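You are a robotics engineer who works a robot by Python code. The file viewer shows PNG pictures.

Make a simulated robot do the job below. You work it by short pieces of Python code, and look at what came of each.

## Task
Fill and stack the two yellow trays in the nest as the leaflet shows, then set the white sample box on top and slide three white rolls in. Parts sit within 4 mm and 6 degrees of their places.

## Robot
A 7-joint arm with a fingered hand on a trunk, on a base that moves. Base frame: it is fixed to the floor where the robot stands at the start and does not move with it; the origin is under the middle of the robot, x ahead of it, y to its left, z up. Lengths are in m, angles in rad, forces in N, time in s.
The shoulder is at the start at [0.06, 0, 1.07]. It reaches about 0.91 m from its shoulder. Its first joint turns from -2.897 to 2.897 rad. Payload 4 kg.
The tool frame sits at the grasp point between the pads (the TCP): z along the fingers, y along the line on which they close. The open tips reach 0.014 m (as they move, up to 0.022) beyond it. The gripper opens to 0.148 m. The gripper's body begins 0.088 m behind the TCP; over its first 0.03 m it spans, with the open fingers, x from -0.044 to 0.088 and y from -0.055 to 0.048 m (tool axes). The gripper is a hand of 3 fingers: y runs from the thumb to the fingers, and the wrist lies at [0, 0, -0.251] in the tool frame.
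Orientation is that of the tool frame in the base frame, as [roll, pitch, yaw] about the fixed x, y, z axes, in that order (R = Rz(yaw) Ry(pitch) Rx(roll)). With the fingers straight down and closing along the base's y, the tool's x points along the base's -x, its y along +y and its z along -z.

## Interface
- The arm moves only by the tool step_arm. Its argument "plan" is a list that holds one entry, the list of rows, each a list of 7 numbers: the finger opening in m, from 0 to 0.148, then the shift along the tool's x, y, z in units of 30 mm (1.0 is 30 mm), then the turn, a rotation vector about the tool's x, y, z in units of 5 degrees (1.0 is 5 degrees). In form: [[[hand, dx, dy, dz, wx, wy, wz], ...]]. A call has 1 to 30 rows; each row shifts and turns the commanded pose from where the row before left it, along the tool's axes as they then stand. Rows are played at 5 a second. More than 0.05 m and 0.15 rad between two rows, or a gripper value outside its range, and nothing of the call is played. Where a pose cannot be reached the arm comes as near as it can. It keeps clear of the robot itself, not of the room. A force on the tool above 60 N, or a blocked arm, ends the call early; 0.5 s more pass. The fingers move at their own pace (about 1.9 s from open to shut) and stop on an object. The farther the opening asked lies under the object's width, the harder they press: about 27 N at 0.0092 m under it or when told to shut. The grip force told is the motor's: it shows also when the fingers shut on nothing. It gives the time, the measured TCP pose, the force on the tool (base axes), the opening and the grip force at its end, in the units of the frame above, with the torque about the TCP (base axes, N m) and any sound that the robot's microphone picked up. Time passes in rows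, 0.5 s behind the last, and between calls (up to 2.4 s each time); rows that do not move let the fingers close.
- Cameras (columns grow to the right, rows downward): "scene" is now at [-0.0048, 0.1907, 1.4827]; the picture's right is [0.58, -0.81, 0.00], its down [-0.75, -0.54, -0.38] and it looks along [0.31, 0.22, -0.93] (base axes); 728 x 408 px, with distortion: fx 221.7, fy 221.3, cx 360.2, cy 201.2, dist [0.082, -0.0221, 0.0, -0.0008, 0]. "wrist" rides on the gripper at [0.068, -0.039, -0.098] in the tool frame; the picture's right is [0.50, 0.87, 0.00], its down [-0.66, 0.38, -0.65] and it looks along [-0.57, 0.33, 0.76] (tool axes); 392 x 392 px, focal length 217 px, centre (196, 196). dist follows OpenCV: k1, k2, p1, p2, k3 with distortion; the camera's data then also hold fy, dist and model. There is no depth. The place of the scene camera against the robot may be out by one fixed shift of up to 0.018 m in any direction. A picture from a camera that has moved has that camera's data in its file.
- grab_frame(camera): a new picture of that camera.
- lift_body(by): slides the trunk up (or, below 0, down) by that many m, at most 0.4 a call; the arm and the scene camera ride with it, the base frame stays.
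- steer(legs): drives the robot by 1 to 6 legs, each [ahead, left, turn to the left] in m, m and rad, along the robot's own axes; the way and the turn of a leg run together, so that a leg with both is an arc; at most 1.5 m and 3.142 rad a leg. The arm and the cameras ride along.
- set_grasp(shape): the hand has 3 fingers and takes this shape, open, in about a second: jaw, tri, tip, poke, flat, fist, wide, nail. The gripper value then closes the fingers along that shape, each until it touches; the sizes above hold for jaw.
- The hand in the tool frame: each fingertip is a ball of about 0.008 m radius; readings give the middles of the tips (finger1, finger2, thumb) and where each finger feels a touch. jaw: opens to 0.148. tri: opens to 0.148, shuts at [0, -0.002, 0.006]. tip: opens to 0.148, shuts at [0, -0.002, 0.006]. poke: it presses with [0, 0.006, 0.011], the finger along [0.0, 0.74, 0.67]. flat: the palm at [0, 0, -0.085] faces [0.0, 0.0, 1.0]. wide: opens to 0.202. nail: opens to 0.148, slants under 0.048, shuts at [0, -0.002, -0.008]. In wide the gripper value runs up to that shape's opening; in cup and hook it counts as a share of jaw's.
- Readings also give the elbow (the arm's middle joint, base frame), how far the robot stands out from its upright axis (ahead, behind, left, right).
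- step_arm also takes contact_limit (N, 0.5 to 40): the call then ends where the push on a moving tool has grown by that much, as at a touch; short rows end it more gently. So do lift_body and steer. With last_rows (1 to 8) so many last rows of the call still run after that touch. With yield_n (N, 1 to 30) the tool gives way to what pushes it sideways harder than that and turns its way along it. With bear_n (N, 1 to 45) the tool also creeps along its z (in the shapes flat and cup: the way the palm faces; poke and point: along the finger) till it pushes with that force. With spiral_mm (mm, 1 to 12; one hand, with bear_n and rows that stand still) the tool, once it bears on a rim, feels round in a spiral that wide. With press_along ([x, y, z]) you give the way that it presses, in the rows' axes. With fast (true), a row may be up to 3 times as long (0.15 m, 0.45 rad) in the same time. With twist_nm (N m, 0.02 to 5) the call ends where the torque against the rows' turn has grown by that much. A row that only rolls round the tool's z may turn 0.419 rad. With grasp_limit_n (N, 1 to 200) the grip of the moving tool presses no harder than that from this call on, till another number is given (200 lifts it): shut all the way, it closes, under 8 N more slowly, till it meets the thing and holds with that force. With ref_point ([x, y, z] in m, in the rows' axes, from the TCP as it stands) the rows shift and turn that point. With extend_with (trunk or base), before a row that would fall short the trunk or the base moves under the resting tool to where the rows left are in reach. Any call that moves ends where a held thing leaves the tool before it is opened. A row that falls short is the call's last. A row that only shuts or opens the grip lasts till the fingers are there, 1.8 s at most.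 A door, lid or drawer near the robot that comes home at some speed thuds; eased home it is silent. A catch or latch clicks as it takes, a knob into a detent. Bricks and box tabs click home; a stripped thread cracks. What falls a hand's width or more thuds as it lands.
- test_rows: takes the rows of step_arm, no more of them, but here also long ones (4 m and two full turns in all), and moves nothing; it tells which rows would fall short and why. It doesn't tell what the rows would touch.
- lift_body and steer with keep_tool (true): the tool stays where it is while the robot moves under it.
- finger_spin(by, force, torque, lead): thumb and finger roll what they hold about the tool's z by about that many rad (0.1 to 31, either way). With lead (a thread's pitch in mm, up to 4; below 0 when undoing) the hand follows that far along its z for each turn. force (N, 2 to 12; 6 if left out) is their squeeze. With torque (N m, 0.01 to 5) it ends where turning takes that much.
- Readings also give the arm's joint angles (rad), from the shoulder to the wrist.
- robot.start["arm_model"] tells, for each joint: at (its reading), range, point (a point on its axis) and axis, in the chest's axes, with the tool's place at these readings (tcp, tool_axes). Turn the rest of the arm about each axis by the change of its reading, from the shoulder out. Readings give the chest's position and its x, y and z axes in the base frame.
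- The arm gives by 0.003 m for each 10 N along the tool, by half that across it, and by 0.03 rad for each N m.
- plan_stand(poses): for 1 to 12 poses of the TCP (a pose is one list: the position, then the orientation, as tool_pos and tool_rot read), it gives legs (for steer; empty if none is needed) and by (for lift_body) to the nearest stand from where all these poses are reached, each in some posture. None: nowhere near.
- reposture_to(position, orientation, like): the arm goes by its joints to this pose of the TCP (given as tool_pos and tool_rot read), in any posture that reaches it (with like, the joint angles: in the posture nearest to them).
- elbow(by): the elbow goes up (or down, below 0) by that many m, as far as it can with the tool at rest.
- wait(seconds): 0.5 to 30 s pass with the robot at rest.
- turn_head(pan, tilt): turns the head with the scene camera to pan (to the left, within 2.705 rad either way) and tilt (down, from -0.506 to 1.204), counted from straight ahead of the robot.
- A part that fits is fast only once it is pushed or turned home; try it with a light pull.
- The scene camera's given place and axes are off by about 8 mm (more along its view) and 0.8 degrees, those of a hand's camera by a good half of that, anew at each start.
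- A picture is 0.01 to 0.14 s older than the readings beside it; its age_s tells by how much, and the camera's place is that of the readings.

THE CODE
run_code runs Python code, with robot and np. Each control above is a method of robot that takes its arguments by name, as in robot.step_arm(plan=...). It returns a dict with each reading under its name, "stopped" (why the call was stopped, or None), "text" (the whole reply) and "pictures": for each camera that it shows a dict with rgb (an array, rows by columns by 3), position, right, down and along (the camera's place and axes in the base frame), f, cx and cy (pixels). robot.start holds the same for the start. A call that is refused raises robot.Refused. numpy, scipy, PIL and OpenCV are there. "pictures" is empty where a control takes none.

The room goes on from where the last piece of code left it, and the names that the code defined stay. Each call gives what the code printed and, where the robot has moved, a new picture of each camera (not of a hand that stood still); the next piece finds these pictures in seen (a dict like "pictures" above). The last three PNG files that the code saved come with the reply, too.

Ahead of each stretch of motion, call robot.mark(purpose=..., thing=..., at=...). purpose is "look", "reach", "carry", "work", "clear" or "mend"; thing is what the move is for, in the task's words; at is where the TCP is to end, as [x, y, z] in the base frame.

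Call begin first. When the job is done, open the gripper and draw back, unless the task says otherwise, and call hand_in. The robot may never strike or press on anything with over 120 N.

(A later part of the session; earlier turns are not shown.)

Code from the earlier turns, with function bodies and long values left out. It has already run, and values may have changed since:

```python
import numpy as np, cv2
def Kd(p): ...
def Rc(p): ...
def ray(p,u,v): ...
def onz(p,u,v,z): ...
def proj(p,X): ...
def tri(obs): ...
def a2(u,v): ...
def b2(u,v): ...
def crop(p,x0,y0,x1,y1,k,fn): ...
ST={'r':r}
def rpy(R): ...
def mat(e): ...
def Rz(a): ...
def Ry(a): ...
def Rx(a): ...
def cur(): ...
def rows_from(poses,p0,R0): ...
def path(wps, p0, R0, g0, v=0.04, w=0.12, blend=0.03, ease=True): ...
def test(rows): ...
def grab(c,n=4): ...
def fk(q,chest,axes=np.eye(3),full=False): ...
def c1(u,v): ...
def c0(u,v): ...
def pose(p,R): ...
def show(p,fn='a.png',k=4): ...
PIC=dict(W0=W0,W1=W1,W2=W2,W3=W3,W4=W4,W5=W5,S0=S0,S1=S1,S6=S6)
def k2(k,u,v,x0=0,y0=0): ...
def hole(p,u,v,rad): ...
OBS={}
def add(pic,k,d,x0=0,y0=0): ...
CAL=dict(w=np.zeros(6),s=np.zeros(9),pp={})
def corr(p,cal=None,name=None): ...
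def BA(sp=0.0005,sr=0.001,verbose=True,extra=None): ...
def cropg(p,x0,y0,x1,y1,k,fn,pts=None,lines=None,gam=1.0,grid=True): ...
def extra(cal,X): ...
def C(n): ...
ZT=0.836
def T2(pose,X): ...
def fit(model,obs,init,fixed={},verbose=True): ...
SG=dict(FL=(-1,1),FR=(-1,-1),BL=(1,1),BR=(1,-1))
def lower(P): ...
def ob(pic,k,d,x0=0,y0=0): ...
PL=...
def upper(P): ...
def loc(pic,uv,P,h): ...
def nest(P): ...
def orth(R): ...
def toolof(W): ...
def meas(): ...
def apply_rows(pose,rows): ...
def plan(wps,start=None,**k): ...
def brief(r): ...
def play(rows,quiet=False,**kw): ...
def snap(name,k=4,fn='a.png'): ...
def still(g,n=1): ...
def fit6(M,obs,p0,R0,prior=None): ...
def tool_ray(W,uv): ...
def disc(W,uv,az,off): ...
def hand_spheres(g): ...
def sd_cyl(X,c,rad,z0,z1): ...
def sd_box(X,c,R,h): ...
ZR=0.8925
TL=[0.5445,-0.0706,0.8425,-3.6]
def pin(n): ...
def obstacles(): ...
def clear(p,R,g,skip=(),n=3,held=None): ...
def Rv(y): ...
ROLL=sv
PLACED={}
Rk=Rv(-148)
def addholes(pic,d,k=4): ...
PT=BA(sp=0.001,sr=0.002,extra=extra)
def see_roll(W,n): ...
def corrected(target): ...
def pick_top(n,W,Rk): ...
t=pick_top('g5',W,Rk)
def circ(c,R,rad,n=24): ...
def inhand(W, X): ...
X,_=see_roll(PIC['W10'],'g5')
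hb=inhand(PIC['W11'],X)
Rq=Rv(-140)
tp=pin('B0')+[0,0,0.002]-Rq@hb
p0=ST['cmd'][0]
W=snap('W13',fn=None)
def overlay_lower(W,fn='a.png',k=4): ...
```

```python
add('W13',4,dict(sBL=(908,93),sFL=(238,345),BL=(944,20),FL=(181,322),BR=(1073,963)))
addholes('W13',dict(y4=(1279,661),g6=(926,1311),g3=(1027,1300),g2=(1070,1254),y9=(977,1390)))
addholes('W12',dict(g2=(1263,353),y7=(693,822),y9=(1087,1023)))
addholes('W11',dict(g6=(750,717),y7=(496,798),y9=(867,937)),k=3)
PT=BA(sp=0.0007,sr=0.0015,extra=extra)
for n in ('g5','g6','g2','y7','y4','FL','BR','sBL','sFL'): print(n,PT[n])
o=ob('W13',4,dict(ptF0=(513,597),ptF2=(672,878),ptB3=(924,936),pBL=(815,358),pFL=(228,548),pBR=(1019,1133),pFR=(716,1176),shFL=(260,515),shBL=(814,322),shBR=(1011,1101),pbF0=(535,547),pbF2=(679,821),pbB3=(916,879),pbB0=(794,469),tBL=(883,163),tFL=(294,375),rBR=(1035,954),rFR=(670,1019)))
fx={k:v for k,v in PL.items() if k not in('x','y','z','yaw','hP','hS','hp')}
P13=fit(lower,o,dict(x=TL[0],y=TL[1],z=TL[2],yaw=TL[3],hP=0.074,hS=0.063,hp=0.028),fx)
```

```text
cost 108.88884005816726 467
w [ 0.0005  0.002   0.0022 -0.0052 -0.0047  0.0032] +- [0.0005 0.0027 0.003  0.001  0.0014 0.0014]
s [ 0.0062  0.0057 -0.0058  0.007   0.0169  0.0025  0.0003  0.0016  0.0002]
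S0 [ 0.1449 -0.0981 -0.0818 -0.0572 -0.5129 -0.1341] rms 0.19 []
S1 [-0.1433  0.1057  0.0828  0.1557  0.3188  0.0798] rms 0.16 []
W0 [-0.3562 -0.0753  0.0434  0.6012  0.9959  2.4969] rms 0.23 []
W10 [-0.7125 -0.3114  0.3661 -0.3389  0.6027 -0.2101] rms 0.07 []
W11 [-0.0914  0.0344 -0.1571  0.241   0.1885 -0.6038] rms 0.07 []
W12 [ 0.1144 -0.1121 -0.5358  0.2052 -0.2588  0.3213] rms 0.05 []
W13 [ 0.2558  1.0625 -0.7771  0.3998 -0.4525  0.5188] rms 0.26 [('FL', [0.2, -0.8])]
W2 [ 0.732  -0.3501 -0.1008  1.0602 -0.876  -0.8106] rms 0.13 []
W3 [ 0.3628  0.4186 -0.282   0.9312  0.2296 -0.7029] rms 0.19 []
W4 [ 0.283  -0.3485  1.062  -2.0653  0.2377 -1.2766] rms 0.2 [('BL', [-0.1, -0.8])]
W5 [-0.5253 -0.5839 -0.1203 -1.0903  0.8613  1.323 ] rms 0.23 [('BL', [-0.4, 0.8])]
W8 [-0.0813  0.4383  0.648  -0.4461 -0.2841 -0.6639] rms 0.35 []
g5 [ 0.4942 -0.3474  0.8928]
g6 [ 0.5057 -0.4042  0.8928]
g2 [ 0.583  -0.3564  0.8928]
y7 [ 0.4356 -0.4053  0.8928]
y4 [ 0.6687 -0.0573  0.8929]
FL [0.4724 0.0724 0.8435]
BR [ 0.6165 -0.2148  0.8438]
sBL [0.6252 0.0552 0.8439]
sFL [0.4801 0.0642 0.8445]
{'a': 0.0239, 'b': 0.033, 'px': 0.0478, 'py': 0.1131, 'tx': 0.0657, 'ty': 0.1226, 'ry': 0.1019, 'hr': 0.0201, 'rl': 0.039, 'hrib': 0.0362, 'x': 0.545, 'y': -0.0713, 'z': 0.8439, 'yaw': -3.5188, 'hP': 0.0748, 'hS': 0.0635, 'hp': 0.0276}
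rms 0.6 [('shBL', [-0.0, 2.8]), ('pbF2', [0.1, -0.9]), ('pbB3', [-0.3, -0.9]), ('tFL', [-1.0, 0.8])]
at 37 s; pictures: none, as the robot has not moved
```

```python
from scipy.ndimage import map_coordinates
ZR=0.8928;ZT=0.8365;TL=[0.545,-0.0713,0.8435,-3.55]
for n in ROLL: ROLL[n]=PT[n][:2].copy()
def samp(W,uv):
    im=W['rgb'].astype(float);uv=np.array(uv)
    return np.stack([map_coordinates(im[...,c],[uv[...,1],uv[...,0]],order=1,mode='nearest') for c in range(3)],-1)
def rim_fit(W,zb,c0=(0,0),rad=0.0148,span=70):
    q=corr(W);p,R=toolof(W);a=np.radians(np.linspace(-30-span,-30+span,29));e=np.stack([np.cos(a),np.sin(a),0*a],1)
    best=None
    def score(c):
        ctr=np.array([c[0],c[1],zb])
        i=samp(W,proj(q,(ctr+e*(rad-0.0006))@R.T+p));o=samp(W,proj(q,(ctr+e*(rad+0.0006))@R.T+p))
        return np.linalg.norm(i-o,axis=1).mean()
    g=np.arange(-0.005,0.00501,0.0004)
    best=max((score((c0[0]+x,c0[1]+y)),c0[0]+x,c0[1]+y) for x in g for y in g)
    g=np.arange(-0.0004,0.00041,0.0001)
    best=max((score((best[1]+x,best[2]+y)),best[1]+x,best[2]+y) for x in g for y in g)
    return np.array([best[1],best[2],zb]),best[0]
for n in ('W11','W12','W13'): print(n,rim_fit(PIC[n],0.052))
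hb,_=rim_fit(PIC['W12'],0.052)
p,R=toolof(W);p=p+CAL['pp']['W13'][:3]
d=pin('B0')-(p+R@hb);print('to go',d*1000)
t=ST['cmd'][0]+[d[0],d[1],0]
zend=t[2]+d[2]+0.002
r=play(plan([(t+[0,0,-0.014],Rq,0.0),((t[0],t[1],zend-0.002),Rq,0.0)],v=0.005,blend=0.003,ease=False),contact_limit=3)
print(zend)
W=snap('W14',k=3)
```

```text
W11 (array([-0.0017,  0.0009,  0.052 ]), np.float64(52.71936816334017))
W12 (array([-0.0016,  0.0013,  0.052 ]), np.float64(108.27402422495668))
W13 (array([-0.0017,  0.0015,  0.052 ]), np.float64(101.32781783829513))
to go [  1.6395  -0.2309 -52.8074]
t 39.7 stop stopped in row 11: the force on the tool changed by as much as was asked; the commanded pose now lies on the row's line, as far along as the tool got | pos [ 0.5821 -0.0003  0.8981] err mm [0.7 0.6 1.9] mrad [-1. -0. -3.] rd [-1.  -1.6 -0.8] F [-0.4, -0.3, 0.9] T [0.0, 0.0, 0.01] w 0.0252 gf 12.3 q [-1.0, 1.009, -1.428, 2.039, 1.105, 1.213, -0.038]
  > fingertips: [[0.0181, 0.0095, 0.0053], [-0.0168, 0.0101, 0.0047], [0.0001, -0.0184, 0.0048]]
  > touch: [[0.0128, 0.0077, 0.005], [-0.0117, 0.0076, 0.0045], [-0.0002, -0.0135, 0.0044]]
  > stopped in row 11: the force on the tool changed by as much as was asked; the commanded pose now lies on the row's line, as far along as the tool got
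0.898167566657906
at 40 s; pictures: scene, wrist, a.png
```

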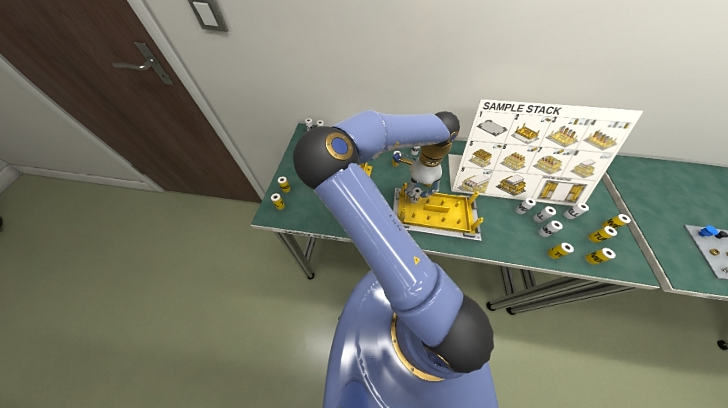

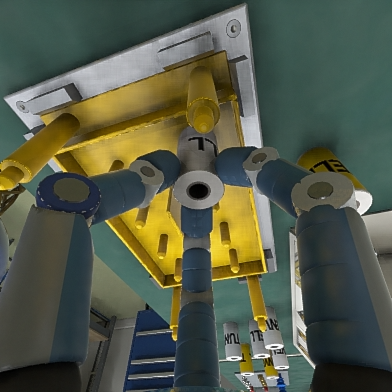

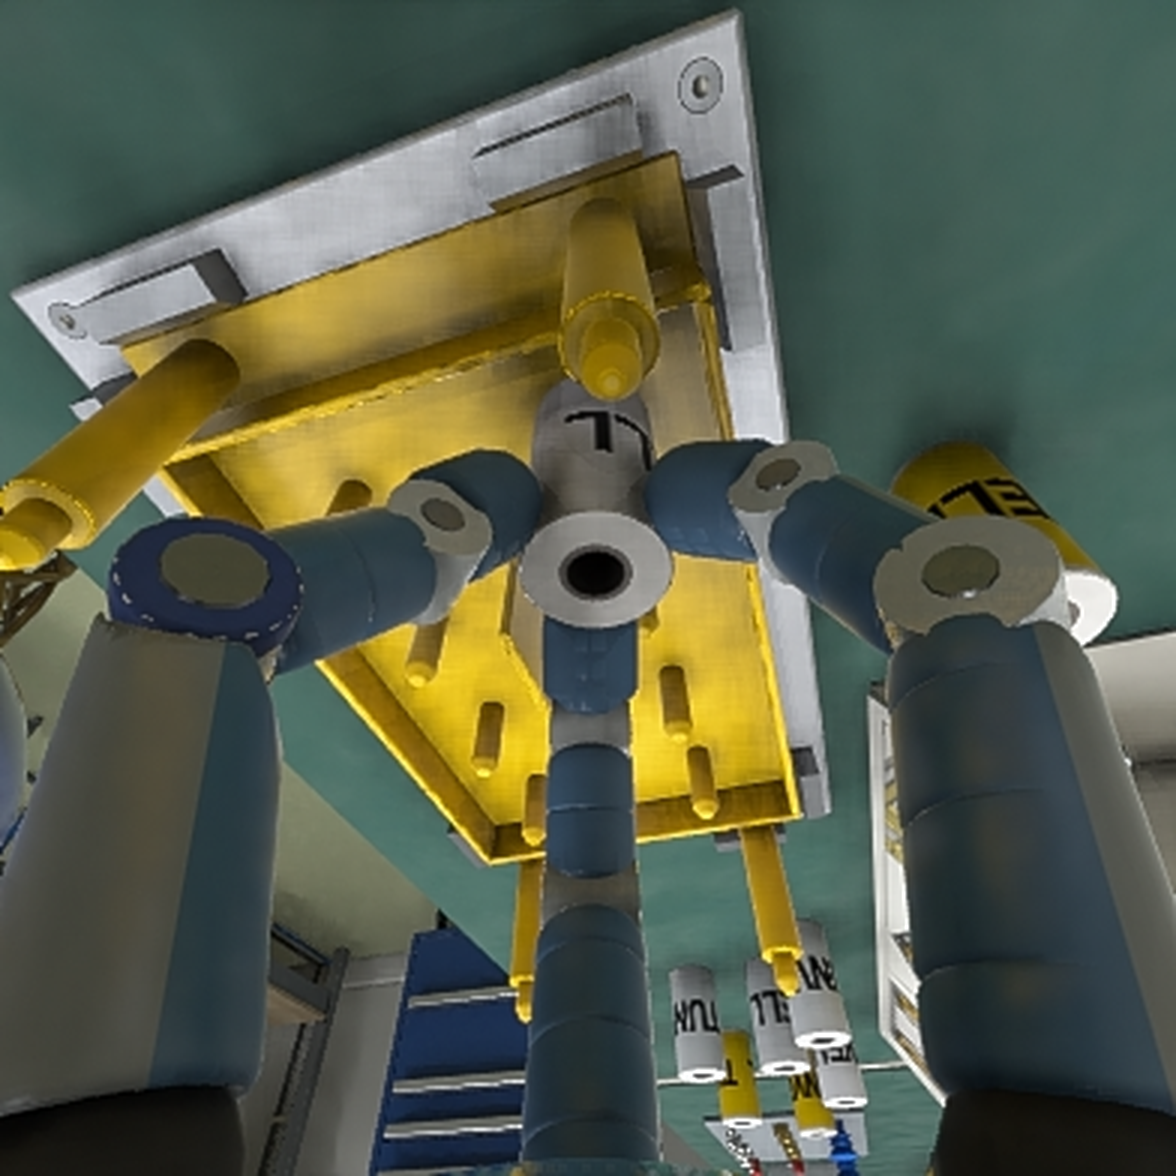

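```python
HC=np.array([-0.0016,0.0014,0])   # where a held roll sits, as the hand camera sees it
NP=[15]
def nsnap(fn=None,k=3):
    NP[0]+=1;return snap('W%d'%NP[0],k=k,fn=fn)
def colour(n): return 'yellow roll' if n[0]=='y' else 'pale roll'
def release_and_hover(n,yaw,zc=0.95):
    p0,R0=ST['cmd'];c=ROLL[n];Rk=Rv(yaw)
    robot.mark(purpose="clear",thing="roll on its pin",at=(p0+[0,0,0.04]).tolist())
    play(still(0.038,1),quiet=True)
    robot.mark(purpose="reach",thing=colour(n)+" for the lower tray",at=[c[0],c[1],ZR-0.004])
    e=np.array([c[0],c[1],0])-Rk@HC;u=(p0-e)*[1,1,0];u/=np.linalg.norm(u)
    rows=plan([((p0[0],p0[1],zc),R0,0.04),(e+u*0.02+[0,0,zc],Rk,0.046),(e+[0,0,ZR+0.03],Rk,0.046)],v=0.04,blend=0.025)
    tt=robot.test_rows(plan=[rows])['text']
    assert 'every row is in reach' in tt,tt
    play(rows)
    return nsnap(),Rk
def pick_top(n,W,Rk):
    X,d=see_roll(W,n);print(n,X,'px',d)
    assert np.linalg.norm(X[:2]-ROLL[n])<0.004
    t=corrected(X+[0,0,-0.004]-Rk@HC)
    rows=plan([(t+[0,0,0.018],Rk,0.046),(t,Rk,0.044)],v=0.014,blend=0.008)
    r=play(rows+still(0.044,1)+still(0.0,2),grasp_limit_n=12)
    W=nsnap();hb,sc=rim_fit(W,0.0522);print('rim',hb*1000,sc)
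    assert 0.02<r['gripper_width']<0.03
    ROLL.pop(n);return hb
def carry_to_pin(n,pn_,hb,yaw,zc=0.99):
    Rq=Rv(yaw);tp=pin(pn_)+[0,0,0.002]-Rq@hb;p0,R0=ST['cmd'];u=(p0-tp)*[1,1,0];u/=np.linalg.norm(u)
    robot.mark(purpose="carry",thing=colour(n)+" for the lower tray",at=tp.tolist())
    rows=plan([((p0[0],p0[1],zc),R0,0.0),(tp*[1,1,0]+u*0.008+[0,0,zc],Rq,0.0),(tp+[0,0,0.045],Rq,0.0)],v=0.04,blend=0.025)
    tt=robot.test_rows(plan=[rows])['text']
    assert 'every row is in reach' in tt,tt
    play(rows);return nsnap(),Rq
def set_on_pin(n,pn_,hb,Rq):
    p,R=meas();d=pin(pn_)-(p+R@hb);print('to go',d*1000)
    t=ST['cmd'][0]+[d[0],d[1],0];zend=t[2]+d[2]+0.002
    r=play(plan([(t+[0,0,-0.010],Rq,0.0),((t[0],t[1],zend-0.0015),Rq,0.0)],v=0.005,blend=0.003,ease=False),contact_limit=3)
    p,R=meas();left=(p+R@hb)[2]-(TL[2]+0.002);print('left mm',left*1000)
    if left<0.003: PLACED[pn_]=n
    return left<0.003
PLACED['B0']='g5'
W,Rk=release_and_hover('y4',-140)
hb=pick_top('y4',W,Rk)
W,Rq=carry_to_pin('y4','B1',hb,-140)
overlay_lower(W,k=3)
```

```text
t 42.6 stop None | pos [ 0.6701 -0.0554  0.9213] err mm [ 1.1 -0.2 -1.5] mrad [ 0. -1.  6.] rd [-0.8 -1.4  1. ] F [0.1, 0.5, 0.0] T [-0.01, -0.02, 0.02] w 0.0466 gf 0.0 q [-0.686, 1.056, -1.351, 1.648, 1.059, 1.34, 0.024]
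  > fingertips: [[0.0268, 0.0149, 0.0061], [-0.0269, 0.0142, 0.0061], [0.0002, -0.0305, 0.0058]]
y4 [ 0.6686 -0.0575  0.8928] px [0.0147 0.296 ]
t 45.1 stop None | pos [ 0.6682 -0.0532  0.89  ] err mm [ 0.4  2.  -0.3] mrad [ 1. -3.  7.] rd [-1.9 -3.2 -1.1] F [0.0, -0.5, 0.9] T [-0.05, 0.0, 0.0] w 0.0251 gf 11.7 q [-0.681, 1.098, -1.312, 1.679, 1.11, 1.29, -0.005]
  > mean force: [-0.23, 0.03, -0.01]
  > fingertips: [[0.0184, 0.0096, 0.0051], [-0.0185, 0.0094, 0.0051], [0.0001, -0.0172, 0.0047]]
  > touch: [[0.0123, 0.008, 0.0059], [-0.0131, 0.0076, 0.0047], [0.0005, -0.0121, 0.0054]]
rim [-1.7  2.8 52.2] 26.255293517610358
t 47.1 stop None | pos [ 0.5788 -0.0455  0.9417] err mm [-0.1  0.7 -1. ] mrad [-0. -2.  6.] rd [-0.7 -2.6 -1.7] F [-0.2, -0.6, 0.0] T [0.02, 0.03, -0.04] w 0.0255 gf 12.3 q [-0.922, 0.932, -1.506, 2.002, 0.997, 1.269, -0.105]
  > fingertips: [[0.0184, 0.0096, 0.0051], [-0.017, 0.0113, 0.0052], [-0.0004, -0.0165, 0.0052]]
  > touch: [[0.0135, 0.0081, 0.0042], [-0.0118, 0.0079, 0.0053], [-0.0003, -0.0118, 0.0049]]
at 47 s; pictures: scene, wrist, a.png
```

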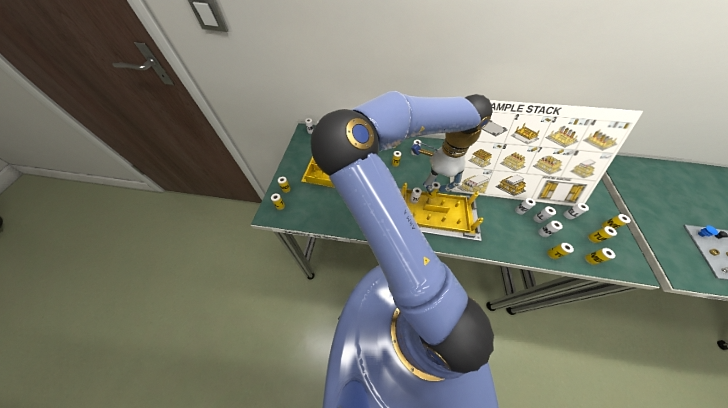

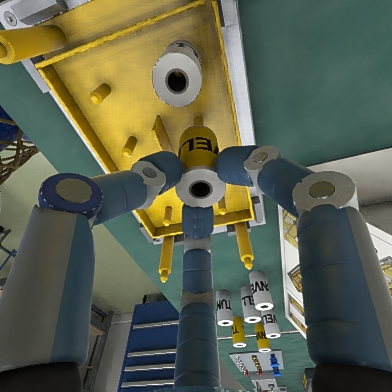

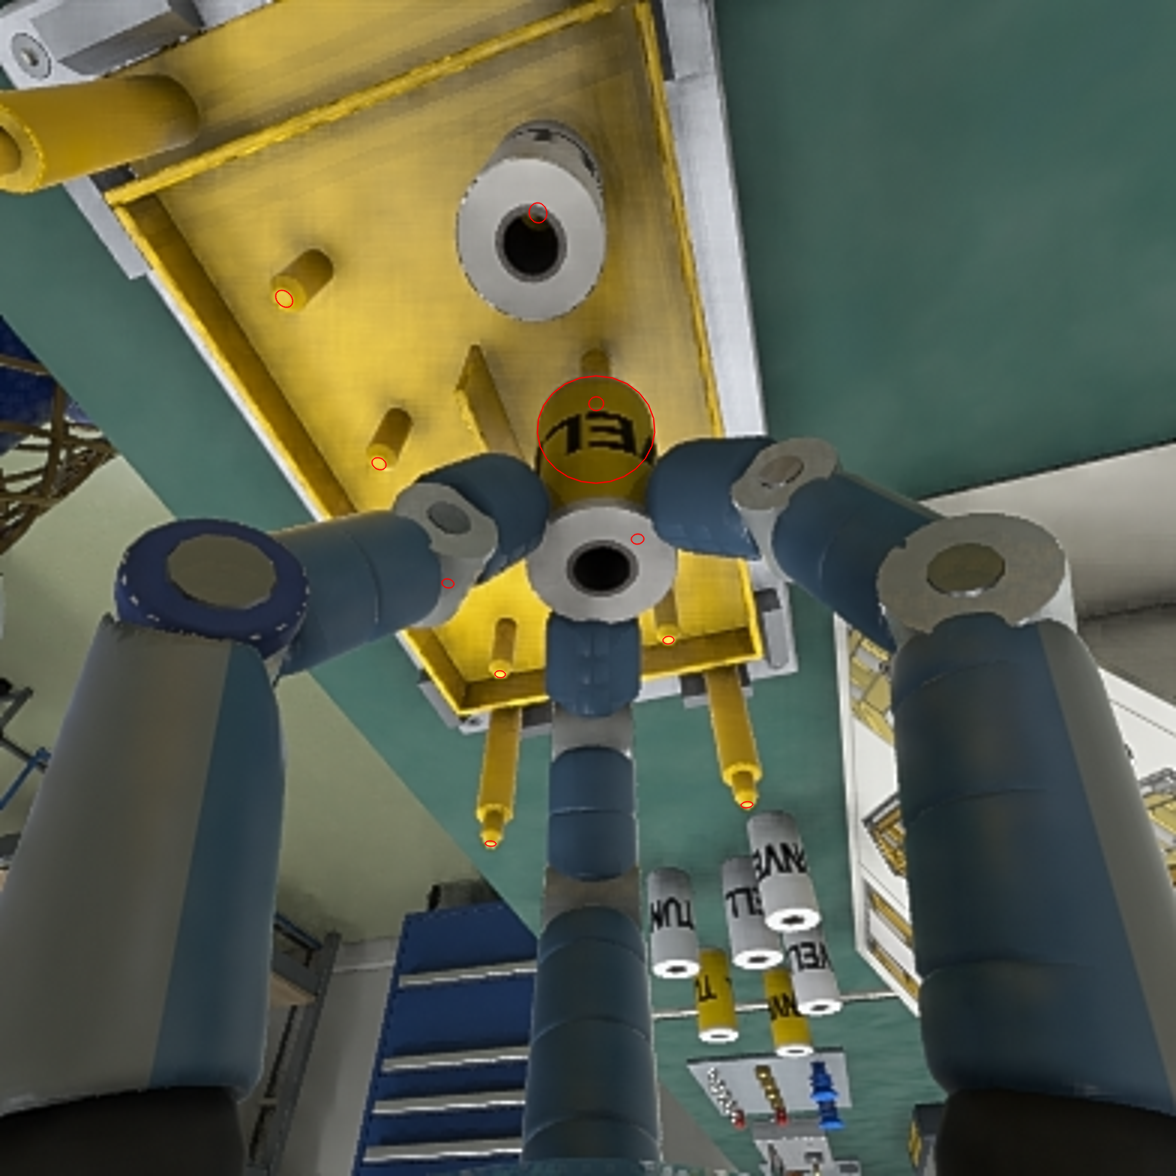

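```python
assert set_on_pin('y4','B1',hb,Rq)
W,Rk=release_and_hover('g6',-102)
hb=pick_top('g6',W,Rk)
W,Rq=carry_to_pin('g6','B2',hb,-138)
overlay_lower(W,k=3)
```

```text
to go [ -0.0123  -0.678  -46.049 ]
t 49.9 stop stopped in row 10: the force on the tool changed by as much as was asked; the commanded pose now lies on the row's line, as far along as the tool got | pos [ 0.5788 -0.0469  0.9004] err mm [-0.1 -0.1  3.2] mrad [-2. -2.  6.] rd [-1.1 -1.7 -2.2] F [-0.2, -0.8, 0.9] T [0.03, 0.01, -0.01] w 0.0256 gf 12.1 q [-0.878, 0.967, -1.401, 2.039, 1.07, 1.18, -0.141]
  > fingertips: [[0.0184, 0.0096, 0.0051], [-0.016, 0.0102, 0.0043], [-0.0004, -0.0165, 0.0052]]
  > touch: [[0.0125, 0.0089, 0.0055], [-0.0131, 0.0077, 0.0053], [0.0003, -0.0117, 0.0049]]
  > stopped in row 10: the force on the tool changed by as much as was asked; the commanded pose now lies on the row's line, as far along as the tool got
left mm 2.667030050786612
t 54.1 stop None | pos [ 0.5049 -0.4016  0.9216] err mm [ 0.3  0.8 -1.2] mrad [ 3.  1. -2.] rd [-1.8 -3.1 -0.3] F [0.4, -0.4, -0.1] T [-0.02, -0.05, 0.03] w 0.0466 gf 0.1 q [0.23, 0.937, -1.11, 1.522, 0.869, 1.237, -1.264]
  > fingertips: [[0.0259, 0.015, 0.0063], [-0.0264, 0.016, 0.0058], [0.0005, -0.0308, 0.005]]
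g6 [ 0.5063 -0.4044  0.8928] px [0.8314 0.4249]
t 57.0 stop None | pos [ 0.5067 -0.4025  0.8893] err mm [ 1.7  0.8 -0.7] mrad [ 2. -1. -5.] rd [-3.1 -1.6 -2.2] F [-0.1, -0.8, 0.1] T [0.0, 0.03, 0.02] w 0.0264 gf 12.2 q [0.237, 0.988, -1.082, 1.548, 0.923, 1.183, -1.293]
  > mean force: [0.06, -0.14, 0.15]
  > fingertips: [[0.0172, 0.0099, 0.0049], [-0.0155, 0.0089, 0.005], [-0.0002, -0.0199, 0.0049]]
  > touch: [[0.0121, 0.0066, 0.0049], [-0.0122, 0.0063, 0.0059], [0.0006, -0.0149, 0.0044]]
rim [-2.1  2.  52.2] 76.05443763452008
t 60.1 stop None | pos [ 0.576  -0.0946  0.9412] err mm [-0.7 -0.2 -1.5] mrad [-1.  4. -1.] rd [-0.9 -2.5 -1.3] F [-0.1, 0.1, -0.9] T [0.01, 0.03, -0.02] w 0.026 gf 11.7 q [-0.782, 0.913, -1.471, 1.974, 0.974, 1.251, -0.222]
  > fingertips: [[0.0172, 0.0099, 0.0049], [-0.0155, 0.0089, 0.005], [-0.0002, -0.0199, 0.0049]]
  > touch: [[0.0122, 0.0065, 0.005], [-0.0112, 0.0057, 0.0051], [0.0013, -0.0152, 0.0054]]
at 60 s; pictures: scene, wrist, a.png
```

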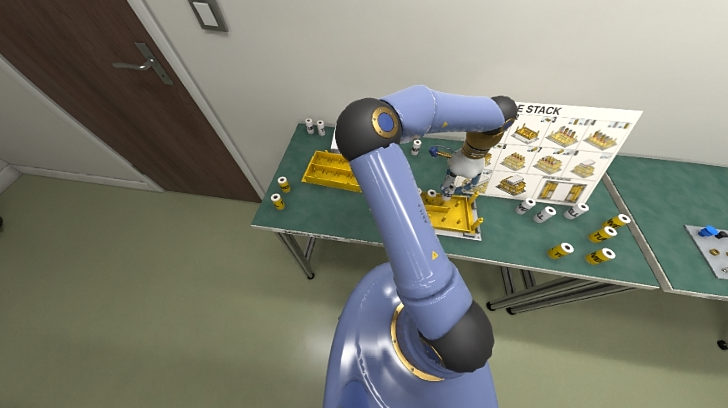

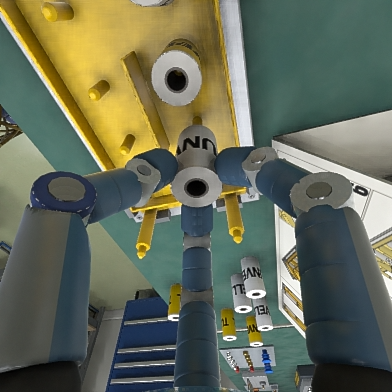

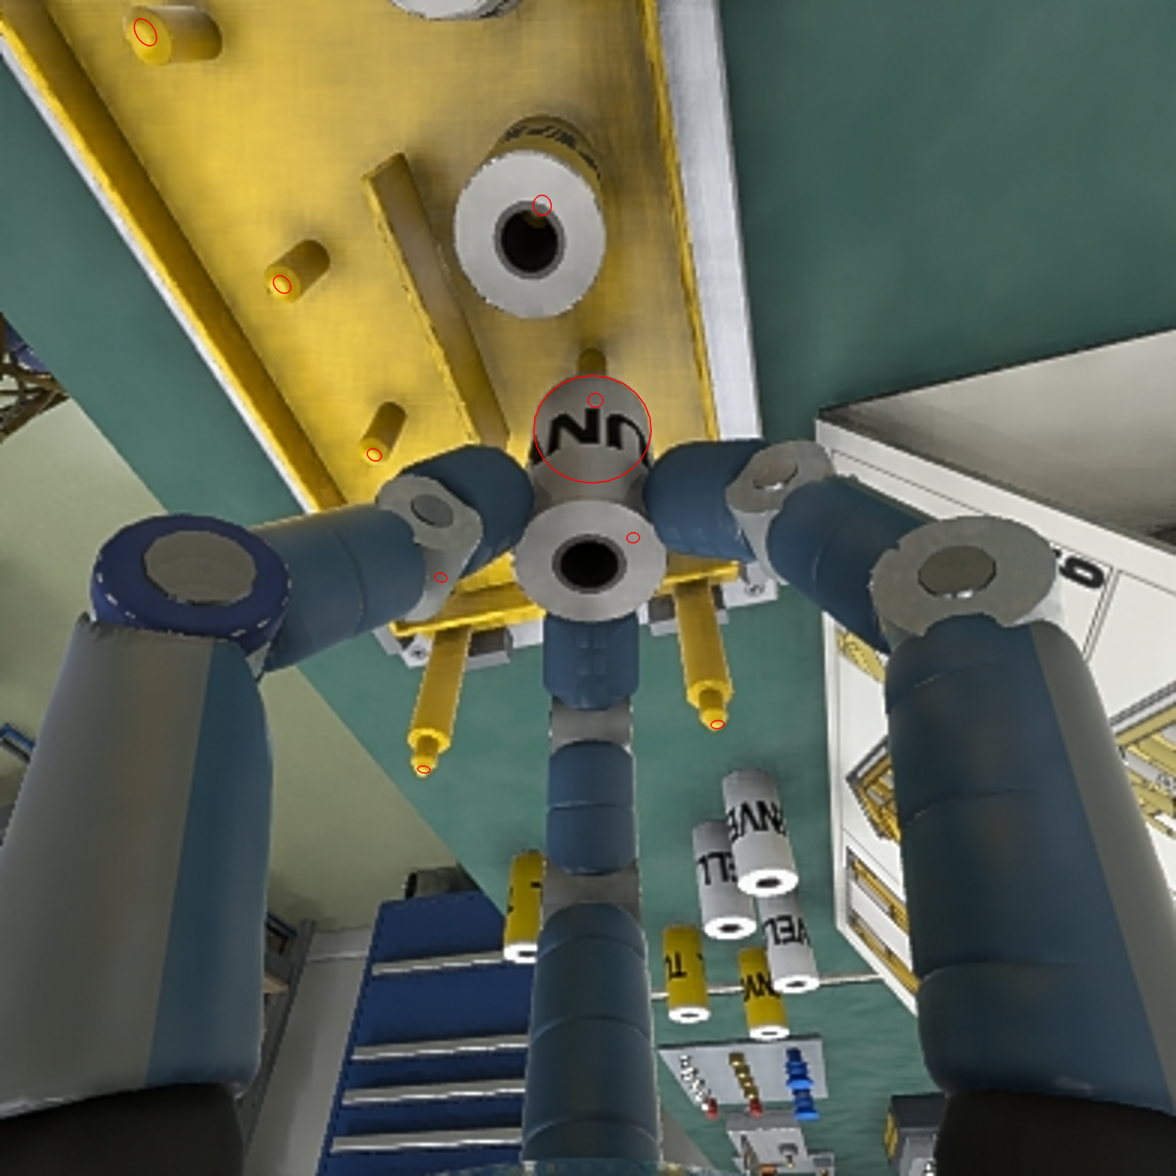

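```python
def pick_top(n,W,Rk):
    X,d=see_roll(W,n);print(n,X,'px',d)
    assert np.linalg.norm(X[:2]-ROLL[n])<0.004
    t=corrected(X+[0,0,-0.005]-Rk@HC)
    rows=plan([(t+[0,0,0.018],Rk,0.046),(t,Rk,0.044)],v=0.014,blend=0.008)
    r=play(rows+still(0.044,1)+still(0.0,2),grasp_limit_n=12)
    W=nsnap();hb,sc=rim_fit(W,toolof(W)[0][2]-ZT);print('rim',hb*1000,sc)
    assert 0.02<r['gripper_width']<0.03
    ROLL.pop(n);return hb
hb,_=rim_fit(W,0.8893-ZT);print(hb)
assert set_on_pin('g6','B2',hb,Rq)
W,Rk=release_and_hover('y7',-138)
hb=pick_top('y7',W,Rk)
W,Rq=carry_to_pin('y7','B3',hb,-141)
overlay_lower(W,k=3)
```

```text
[-0.0024  0.0017  0.0528]
to go [  1.3658   0.1904 -44.8803]
t 62.6 stop stopped in row 9: the force on the tool changed by as much as was asked; the commanded pose now lies on the row's line, as far along as the tool got | pos [ 0.5784 -0.0945  0.9014] err mm [ 0.3 -0.3  3. ] mrad [-2.  4. -1.] rd [-2.4 -2.4 -0.4] F [-0.6, 0.3, -0.8] T [-0.01, -0.01, 0.0] w 0.026 gf 12.2 q [-0.742, 0.96, -1.386, 2.005, 1.052, 1.182, -0.262]
  > fingertips: [[0.0172, 0.0099, 0.0049], [-0.0155, 0.0089, 0.005], [-0.0002, -0.0199, 0.0049]]
  > touch: [[0.0131, 0.0075, 0.0057], [-0.0115, 0.0061, 0.0058], [0.001, -0.0143, 0.0045]]
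  > stopped in row 9: the force on the tool changed by as much as was asked; the commanded pose now lies on the row's line, as far along as the tool got
left mm 3.0592469899783925
Traceback (most recent call last):
  File "code33", line 12, in <module>
    assert set_on_pin('g6','B2',hb,Rq)
           ~~~~~~~~~~^^^^^^^^^^^^^^^^^
AssertionError
at 63 s; pictures: scene, wrist
```

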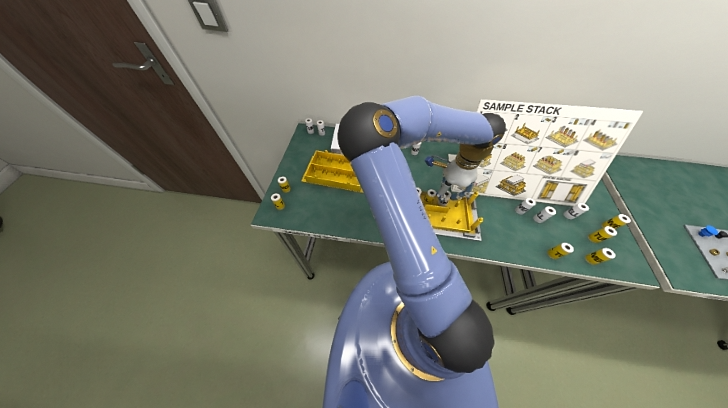

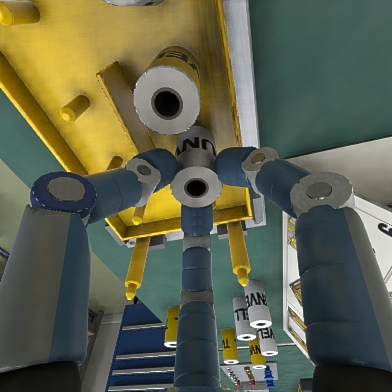

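```python
def set_on_pin(n,pn_,hb,Rq):
    p,R=meas();d=pin(pn_)-(p+R@hb);print('to go',d*1000)
    t=ST['cmd'][0]+[d[0],d[1],0];zend=t[2]+d[2]+0.002
    r=play(plan([(t+[0,0,-0.010],Rq,0.0),((t[0],t[1],zend),Rq,0.0)],v=0.005,blend=0.003,ease=False),contact_limit=3)
    p,R=meas();left=(p+R@hb)[2]-(TL[2]+0.002);print('left mm',left*1000)
    if left<0.006: PLACED[pn_]=n
    return left<0.006
PLACED['B2']='g6'
W,Rk=release_and_hover('y7',-138)
hb=pick_top('y7',W,Rk)
W,Rq=carry_to_pin('y7','B3',hb,-141)
overlay_lower(W,k=3)
```

```text
t 66.7 stop None | pos [ 0.4362 -0.4012  0.9223] err mm [ 0.3  2.  -0.5] mrad [ 3. -6. -0.] rd [-1.5 -4.4 -1.2] F [-0.5, 0.2, 0.5] T [0.02, -0.01, 0.0] w 0.0456 gf 0.1 q [0.213, 0.937, -1.248, 1.707, 0.951, 1.234, -0.867]
  > fingertips: [[0.0257, 0.0154, 0.0062], [-0.0261, 0.015, 0.0058], [-0.0007, -0.0309, 0.0058]]
y7 [ 0.4358 -0.4046  0.8928] px [-0.0521 -0.9187]
t 69.1 stop None | pos [ 0.4367 -0.4036  0.8881] err mm [ 1.   0.9 -0.3] mrad [ 3. -5.  2.] rd [-1.4 -1.7 -2.2] F [-0.4, -0.3, 0.3] T [0.01, 0.01, -0.02] w 0.0264 gf 11.9 q [0.239, 0.977, -1.185, 1.73, 0.997, 1.168, -0.89]
  > mean force: [-0.02, 0.03, 0.2]
  > fingertips: [[0.017, 0.0095, 0.0052], [-0.0164, 0.0096, 0.0066], [0.0003, -0.0199, 0.0047]]
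  > touch: [[0.0129, 0.0082, 0.005], [-0.0123, 0.0064, 0.006], [0.0001, -0.0137, 0.0053]]
rim [-3.6     1.5    51.5561] 37.95325047102849
t 72.1 stop None | pos [ 0.575  -0.1405  0.9416] err mm [-0.4  1.3 -0.5] mrad [ 4. -0.  2.] rd [-0.3 -2.3 -0.4] F [0.2, -0.5, 0.0] T [0.02, 0.04, -0.03] w 0.0263 gf 11.7 q [-0.634, 0.92, -1.445, 1.927, 0.979, 1.265, -0.271]
  > fingertips: [[0.0181, 0.0094, 0.0047], [-0.0168, 0.0084, 0.0046], [0.0003, -0.0199, 0.0047]]
  > touch: [[0.0133, 0.0083, 0.0052], [-0.0122, 0.0071, 0.0057], [0.0003, -0.0134, 0.0055]]
at 72 s; pictures: scene, wrist, a.png
```

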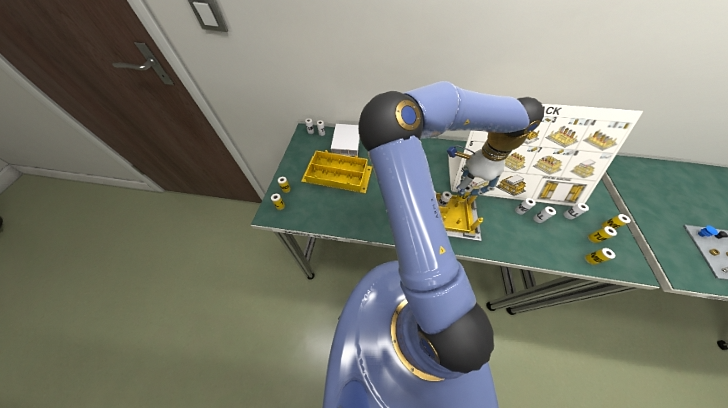

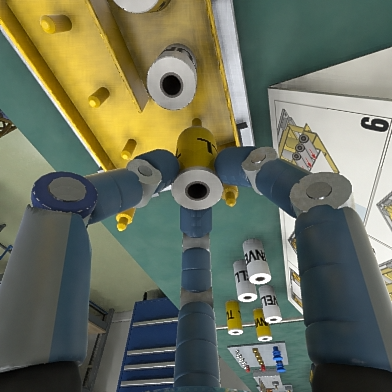

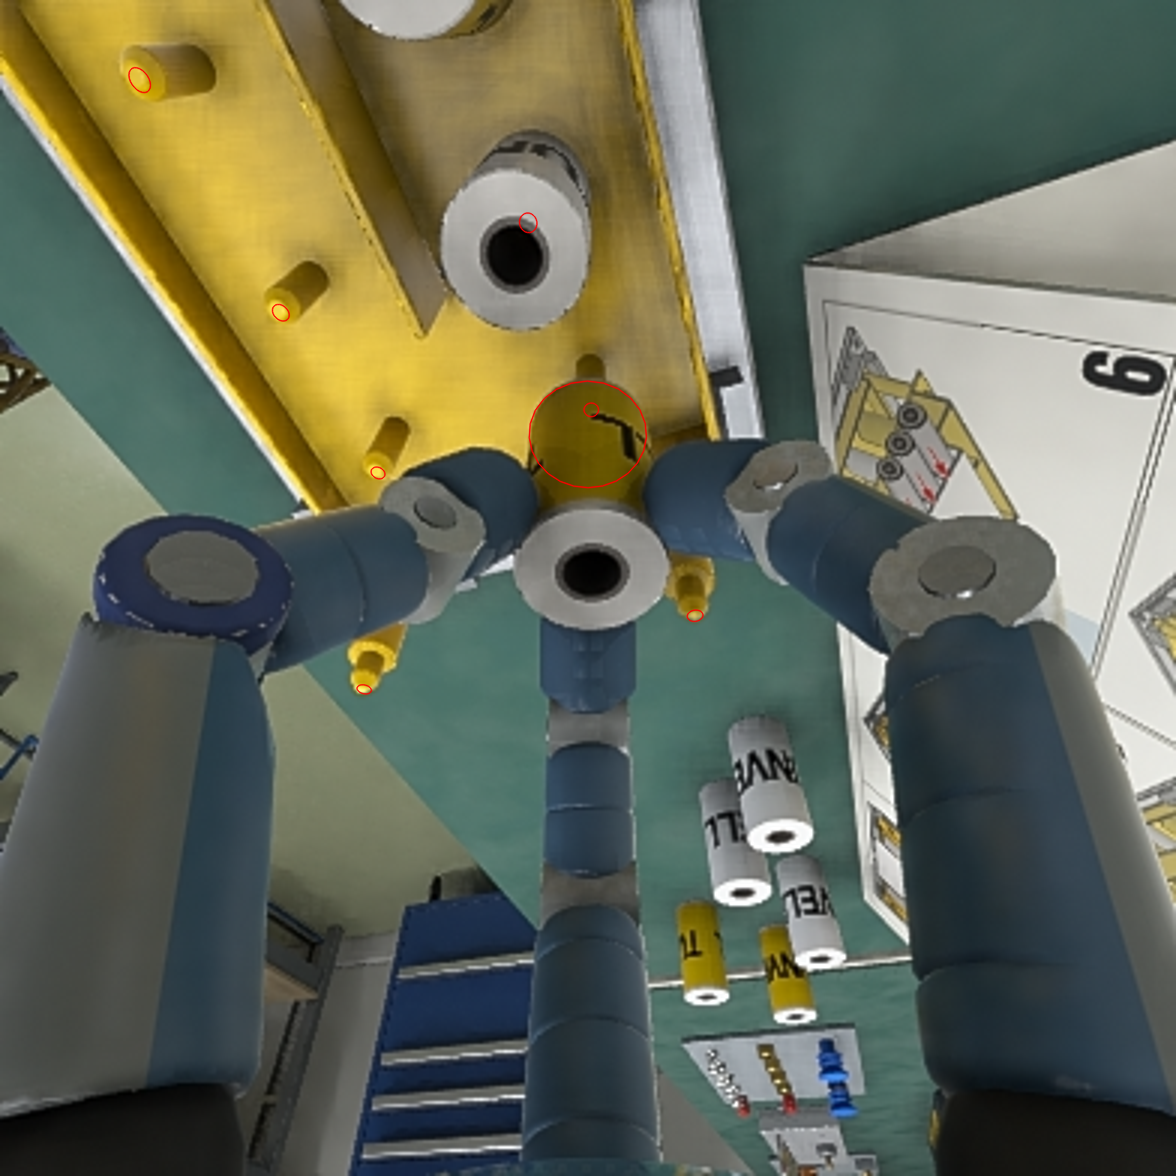

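```python
assert set_on_pin('y7','B3',hb,Rq)
W,Rk=release_and_hover('y8',-118,zc=0.955)
hb=pick_top('y8',W,Rk)
W,Rq=carry_to_pin('y8','F0',hb,-110)
overlay_lower(W,k=3,fn='b.png')
assert set_on_pin('y8','F0',hb,Rq)
W,Rk=release_and_hover('g3',-132,zc=0.955)
hb=pick_top('g3',W,Rk)
W,Rq=carry_to_pin('g3','F1',hb,-112)
overlay_lower(W,k=3)
```

```text
to go [  0.3494  -1.5136 -46.5108]
t 74.3 stop None | pos [ 0.5749 -0.1427  0.8973] err mm [-0.8  0.6 -0.3] mrad [3. 0. 3.] rd [-0.9 -2.  -0.8] F [-1.1, -0.4, -0.2] T [0.02, 0.04, -0.03] w 0.0273 gf 11.6 q [-0.593, 0.974, -1.358, 1.965, 1.065, 1.189, -0.319]
  > fingertips: [[0.0169, 0.0101, 0.0046], [-0.0174, 0.0099, 0.0043], [-0.001, -0.0186, 0.0052]]
  > touch: [[0.0133, 0.0079, 0.0051], [-0.0123, 0.0078, 0.0047], [-0.0003, -0.0135, 0.0052]]
left mm 0.22984329576425377
t 79.0 stop None | pos [ 0.4299 -0.5043  0.9208] err mm [-0.1  0.4 -2. ] mrad [ 1. -2. -4.] rd [-3.1 -2.4  0.2] F [-0.1, 0.3, 0.4] T [0.0, 0.01, 0.0] w 0.0451 gf 0.1 q [0.55, 1.049, -1.115, 1.285, 0.929, 1.344, -1.145]
  > fingertips: [[0.0268, 0.0169, 0.007], [-0.0265, 0.0158, 0.0067], [-0.0003, -0.0312, 0.0067]]
y8 [ 0.432  -0.5071  0.8928] px [2.3008 0.39  ]
t 81.6 stop None | pos [ 0.4325 -0.5045  0.8892] err mm [ 0.9  1.  -0.6] mrad [-1. -0. -3.] rd [-1.3 -2.1 -1.3] F [-0.2, 0.7, -0.5] T [-0.03, 0.01, 0.0] w 0.0251 gf 10.7 q [0.548, 1.103, -1.101, 1.304, 0.976, 1.295, -1.162]
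  > mean force: [-0.03, 0.02, -0.18]
  > fingertips: [[0.0161, 0.0089, 0.0049], [-0.0175, 0.0112, 0.0063], [0.0002, -0.0203, 0.0046]]
  > touch: [[0.0111, 0.0055, 0.0045], [-0.0138, 0.0069, 0.0058], [-0.0009, -0.0155, 0.0054]]
rim [-2.9    1.7   52.683] 56.52503474217568
t 85.6 stop None | pos [0.5138 0.0075 0.942 ] err mm [-2.1  1.6 -1.2] mrad [ 4. -1. -2.] rd [ 1.1 -2.6 -0.2] F [0.0, 1.1, 0.1] T [0.0, 0.0, 0.0] w 0.0249 gf 12.1 q [-1.232, 0.892, -1.644, 2.234, 0.976, 1.223, -0.571]
  > fingertips: [[0.015, 0.0087, 0.0049], [-0.0178, 0.01, 0.006], [0.0002, -0.0203, 0.0046]]
  > touch: [[0.0107, 0.0057, 0.0054], [-0.0138, 0.0071, 0.0059], [-0.0006, -0.0151, 0.0052]]
to go [  2.0329  -1.8269 -45.8095]
t 87.8 stop None | pos [0.5176 0.006  0.8992] err mm [-0.3  1.9 -0.1] mrad [ 3. -1. -2.] rd [-1.  -2.3 -0.9] F [0.3, 0.5, -0.8] T [-0.03, -0.03, 0.03] w 0.0249 gf 11.6 q [-1.161, 0.927, -1.511, 2.269, 1.082, 1.138, -0.628]
  > fingertips: [[0.0163, 0.0082, 0.0064], [-0.0182, 0.0091, 0.0054], [0.0002, -0.0203, 0.0046]]
  > touch: [[0.011, 0.0055, 0.0064], [-0.0139, 0.0072, 0.0051], [-0.0008, -0.0157, 0.0053]]
left mm 1.0545289566592508
t 92.4 stop None | pos [ 0.5548 -0.4028  0.9228] err mm [-1.   0.9 -0. ] mrad [ 2. -5.  3.] rd [-0.9 -2.1 -3.4] F [0.8, -0.6, -0.8] T [-0.02, -0.02, 0.03] w 0.0459 gf 0.1 q [0.195, 1.096, -1.239, 1.354, 1.031, 1.386, -0.689]
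  > fingertips: [[0.0264, 0.0153, 0.0064], [-0.0267, 0.015, 0.007], [-0.0002, -0.0314, 0.0059]]
g3 [ 0.5555 -0.4066  0.8928] px [-0.1648  0.9883]
t 95.4 stop None | pos [ 0.5562 -0.405   0.8869] err mm [-0.2  0.3 -0.9] mrad [ 2. -5.  3.] rd [-2.  -2.9 -0.7] F [-0.9, -0.6, 0.4] T [-0.05, 0.01, -0.02] w 0.0269 gf 12.1 q [0.199, 1.148, -1.213, 1.377, 1.08, 1.335, -0.712]
  > mean force: [0.06, -0.06, 0.21]
  > fingertips: [[0.0159, 0.0084, 0.0064], [-0.0159, 0.0094, 0.0054], [0.0008, -0.0193, 0.0054]]
  > touch: [[0.013, 0.0065, 0.0067], [-0.0131, 0.0077, 0.0049], [0.0001, -0.015, 0.0052]]
rim [-2.8     0.8    50.4367] 60.001911662057665
t 98.7 stop None | pos [ 0.5126 -0.0412  0.9407] err mm [-1.2  1.2 -0.2] mrad [ 2. -0.  0.] rd [-1.4 -1.6 -1. ] F [-0.3, 0.1, 0.5] T [-0.04, 0.03, 0.0] w 0.0271 gf 12.3 q [-1.084, 0.887, -1.634, 2.236, 0.974, 1.213, -0.681]
  > fingertips: [[0.0171, 0.0091, 0.006], [-0.0157, 0.0096, 0.0047], [0.0002, -0.0212, 0.0051]]
  > touch: [[0.0124, 0.0066, 0.0064], [-0.012, 0.0081, 0.0054], [0.0009, -0.015, 0.0054]]
at 99 s; pictures: scene, wrist, b.png, a.png
```

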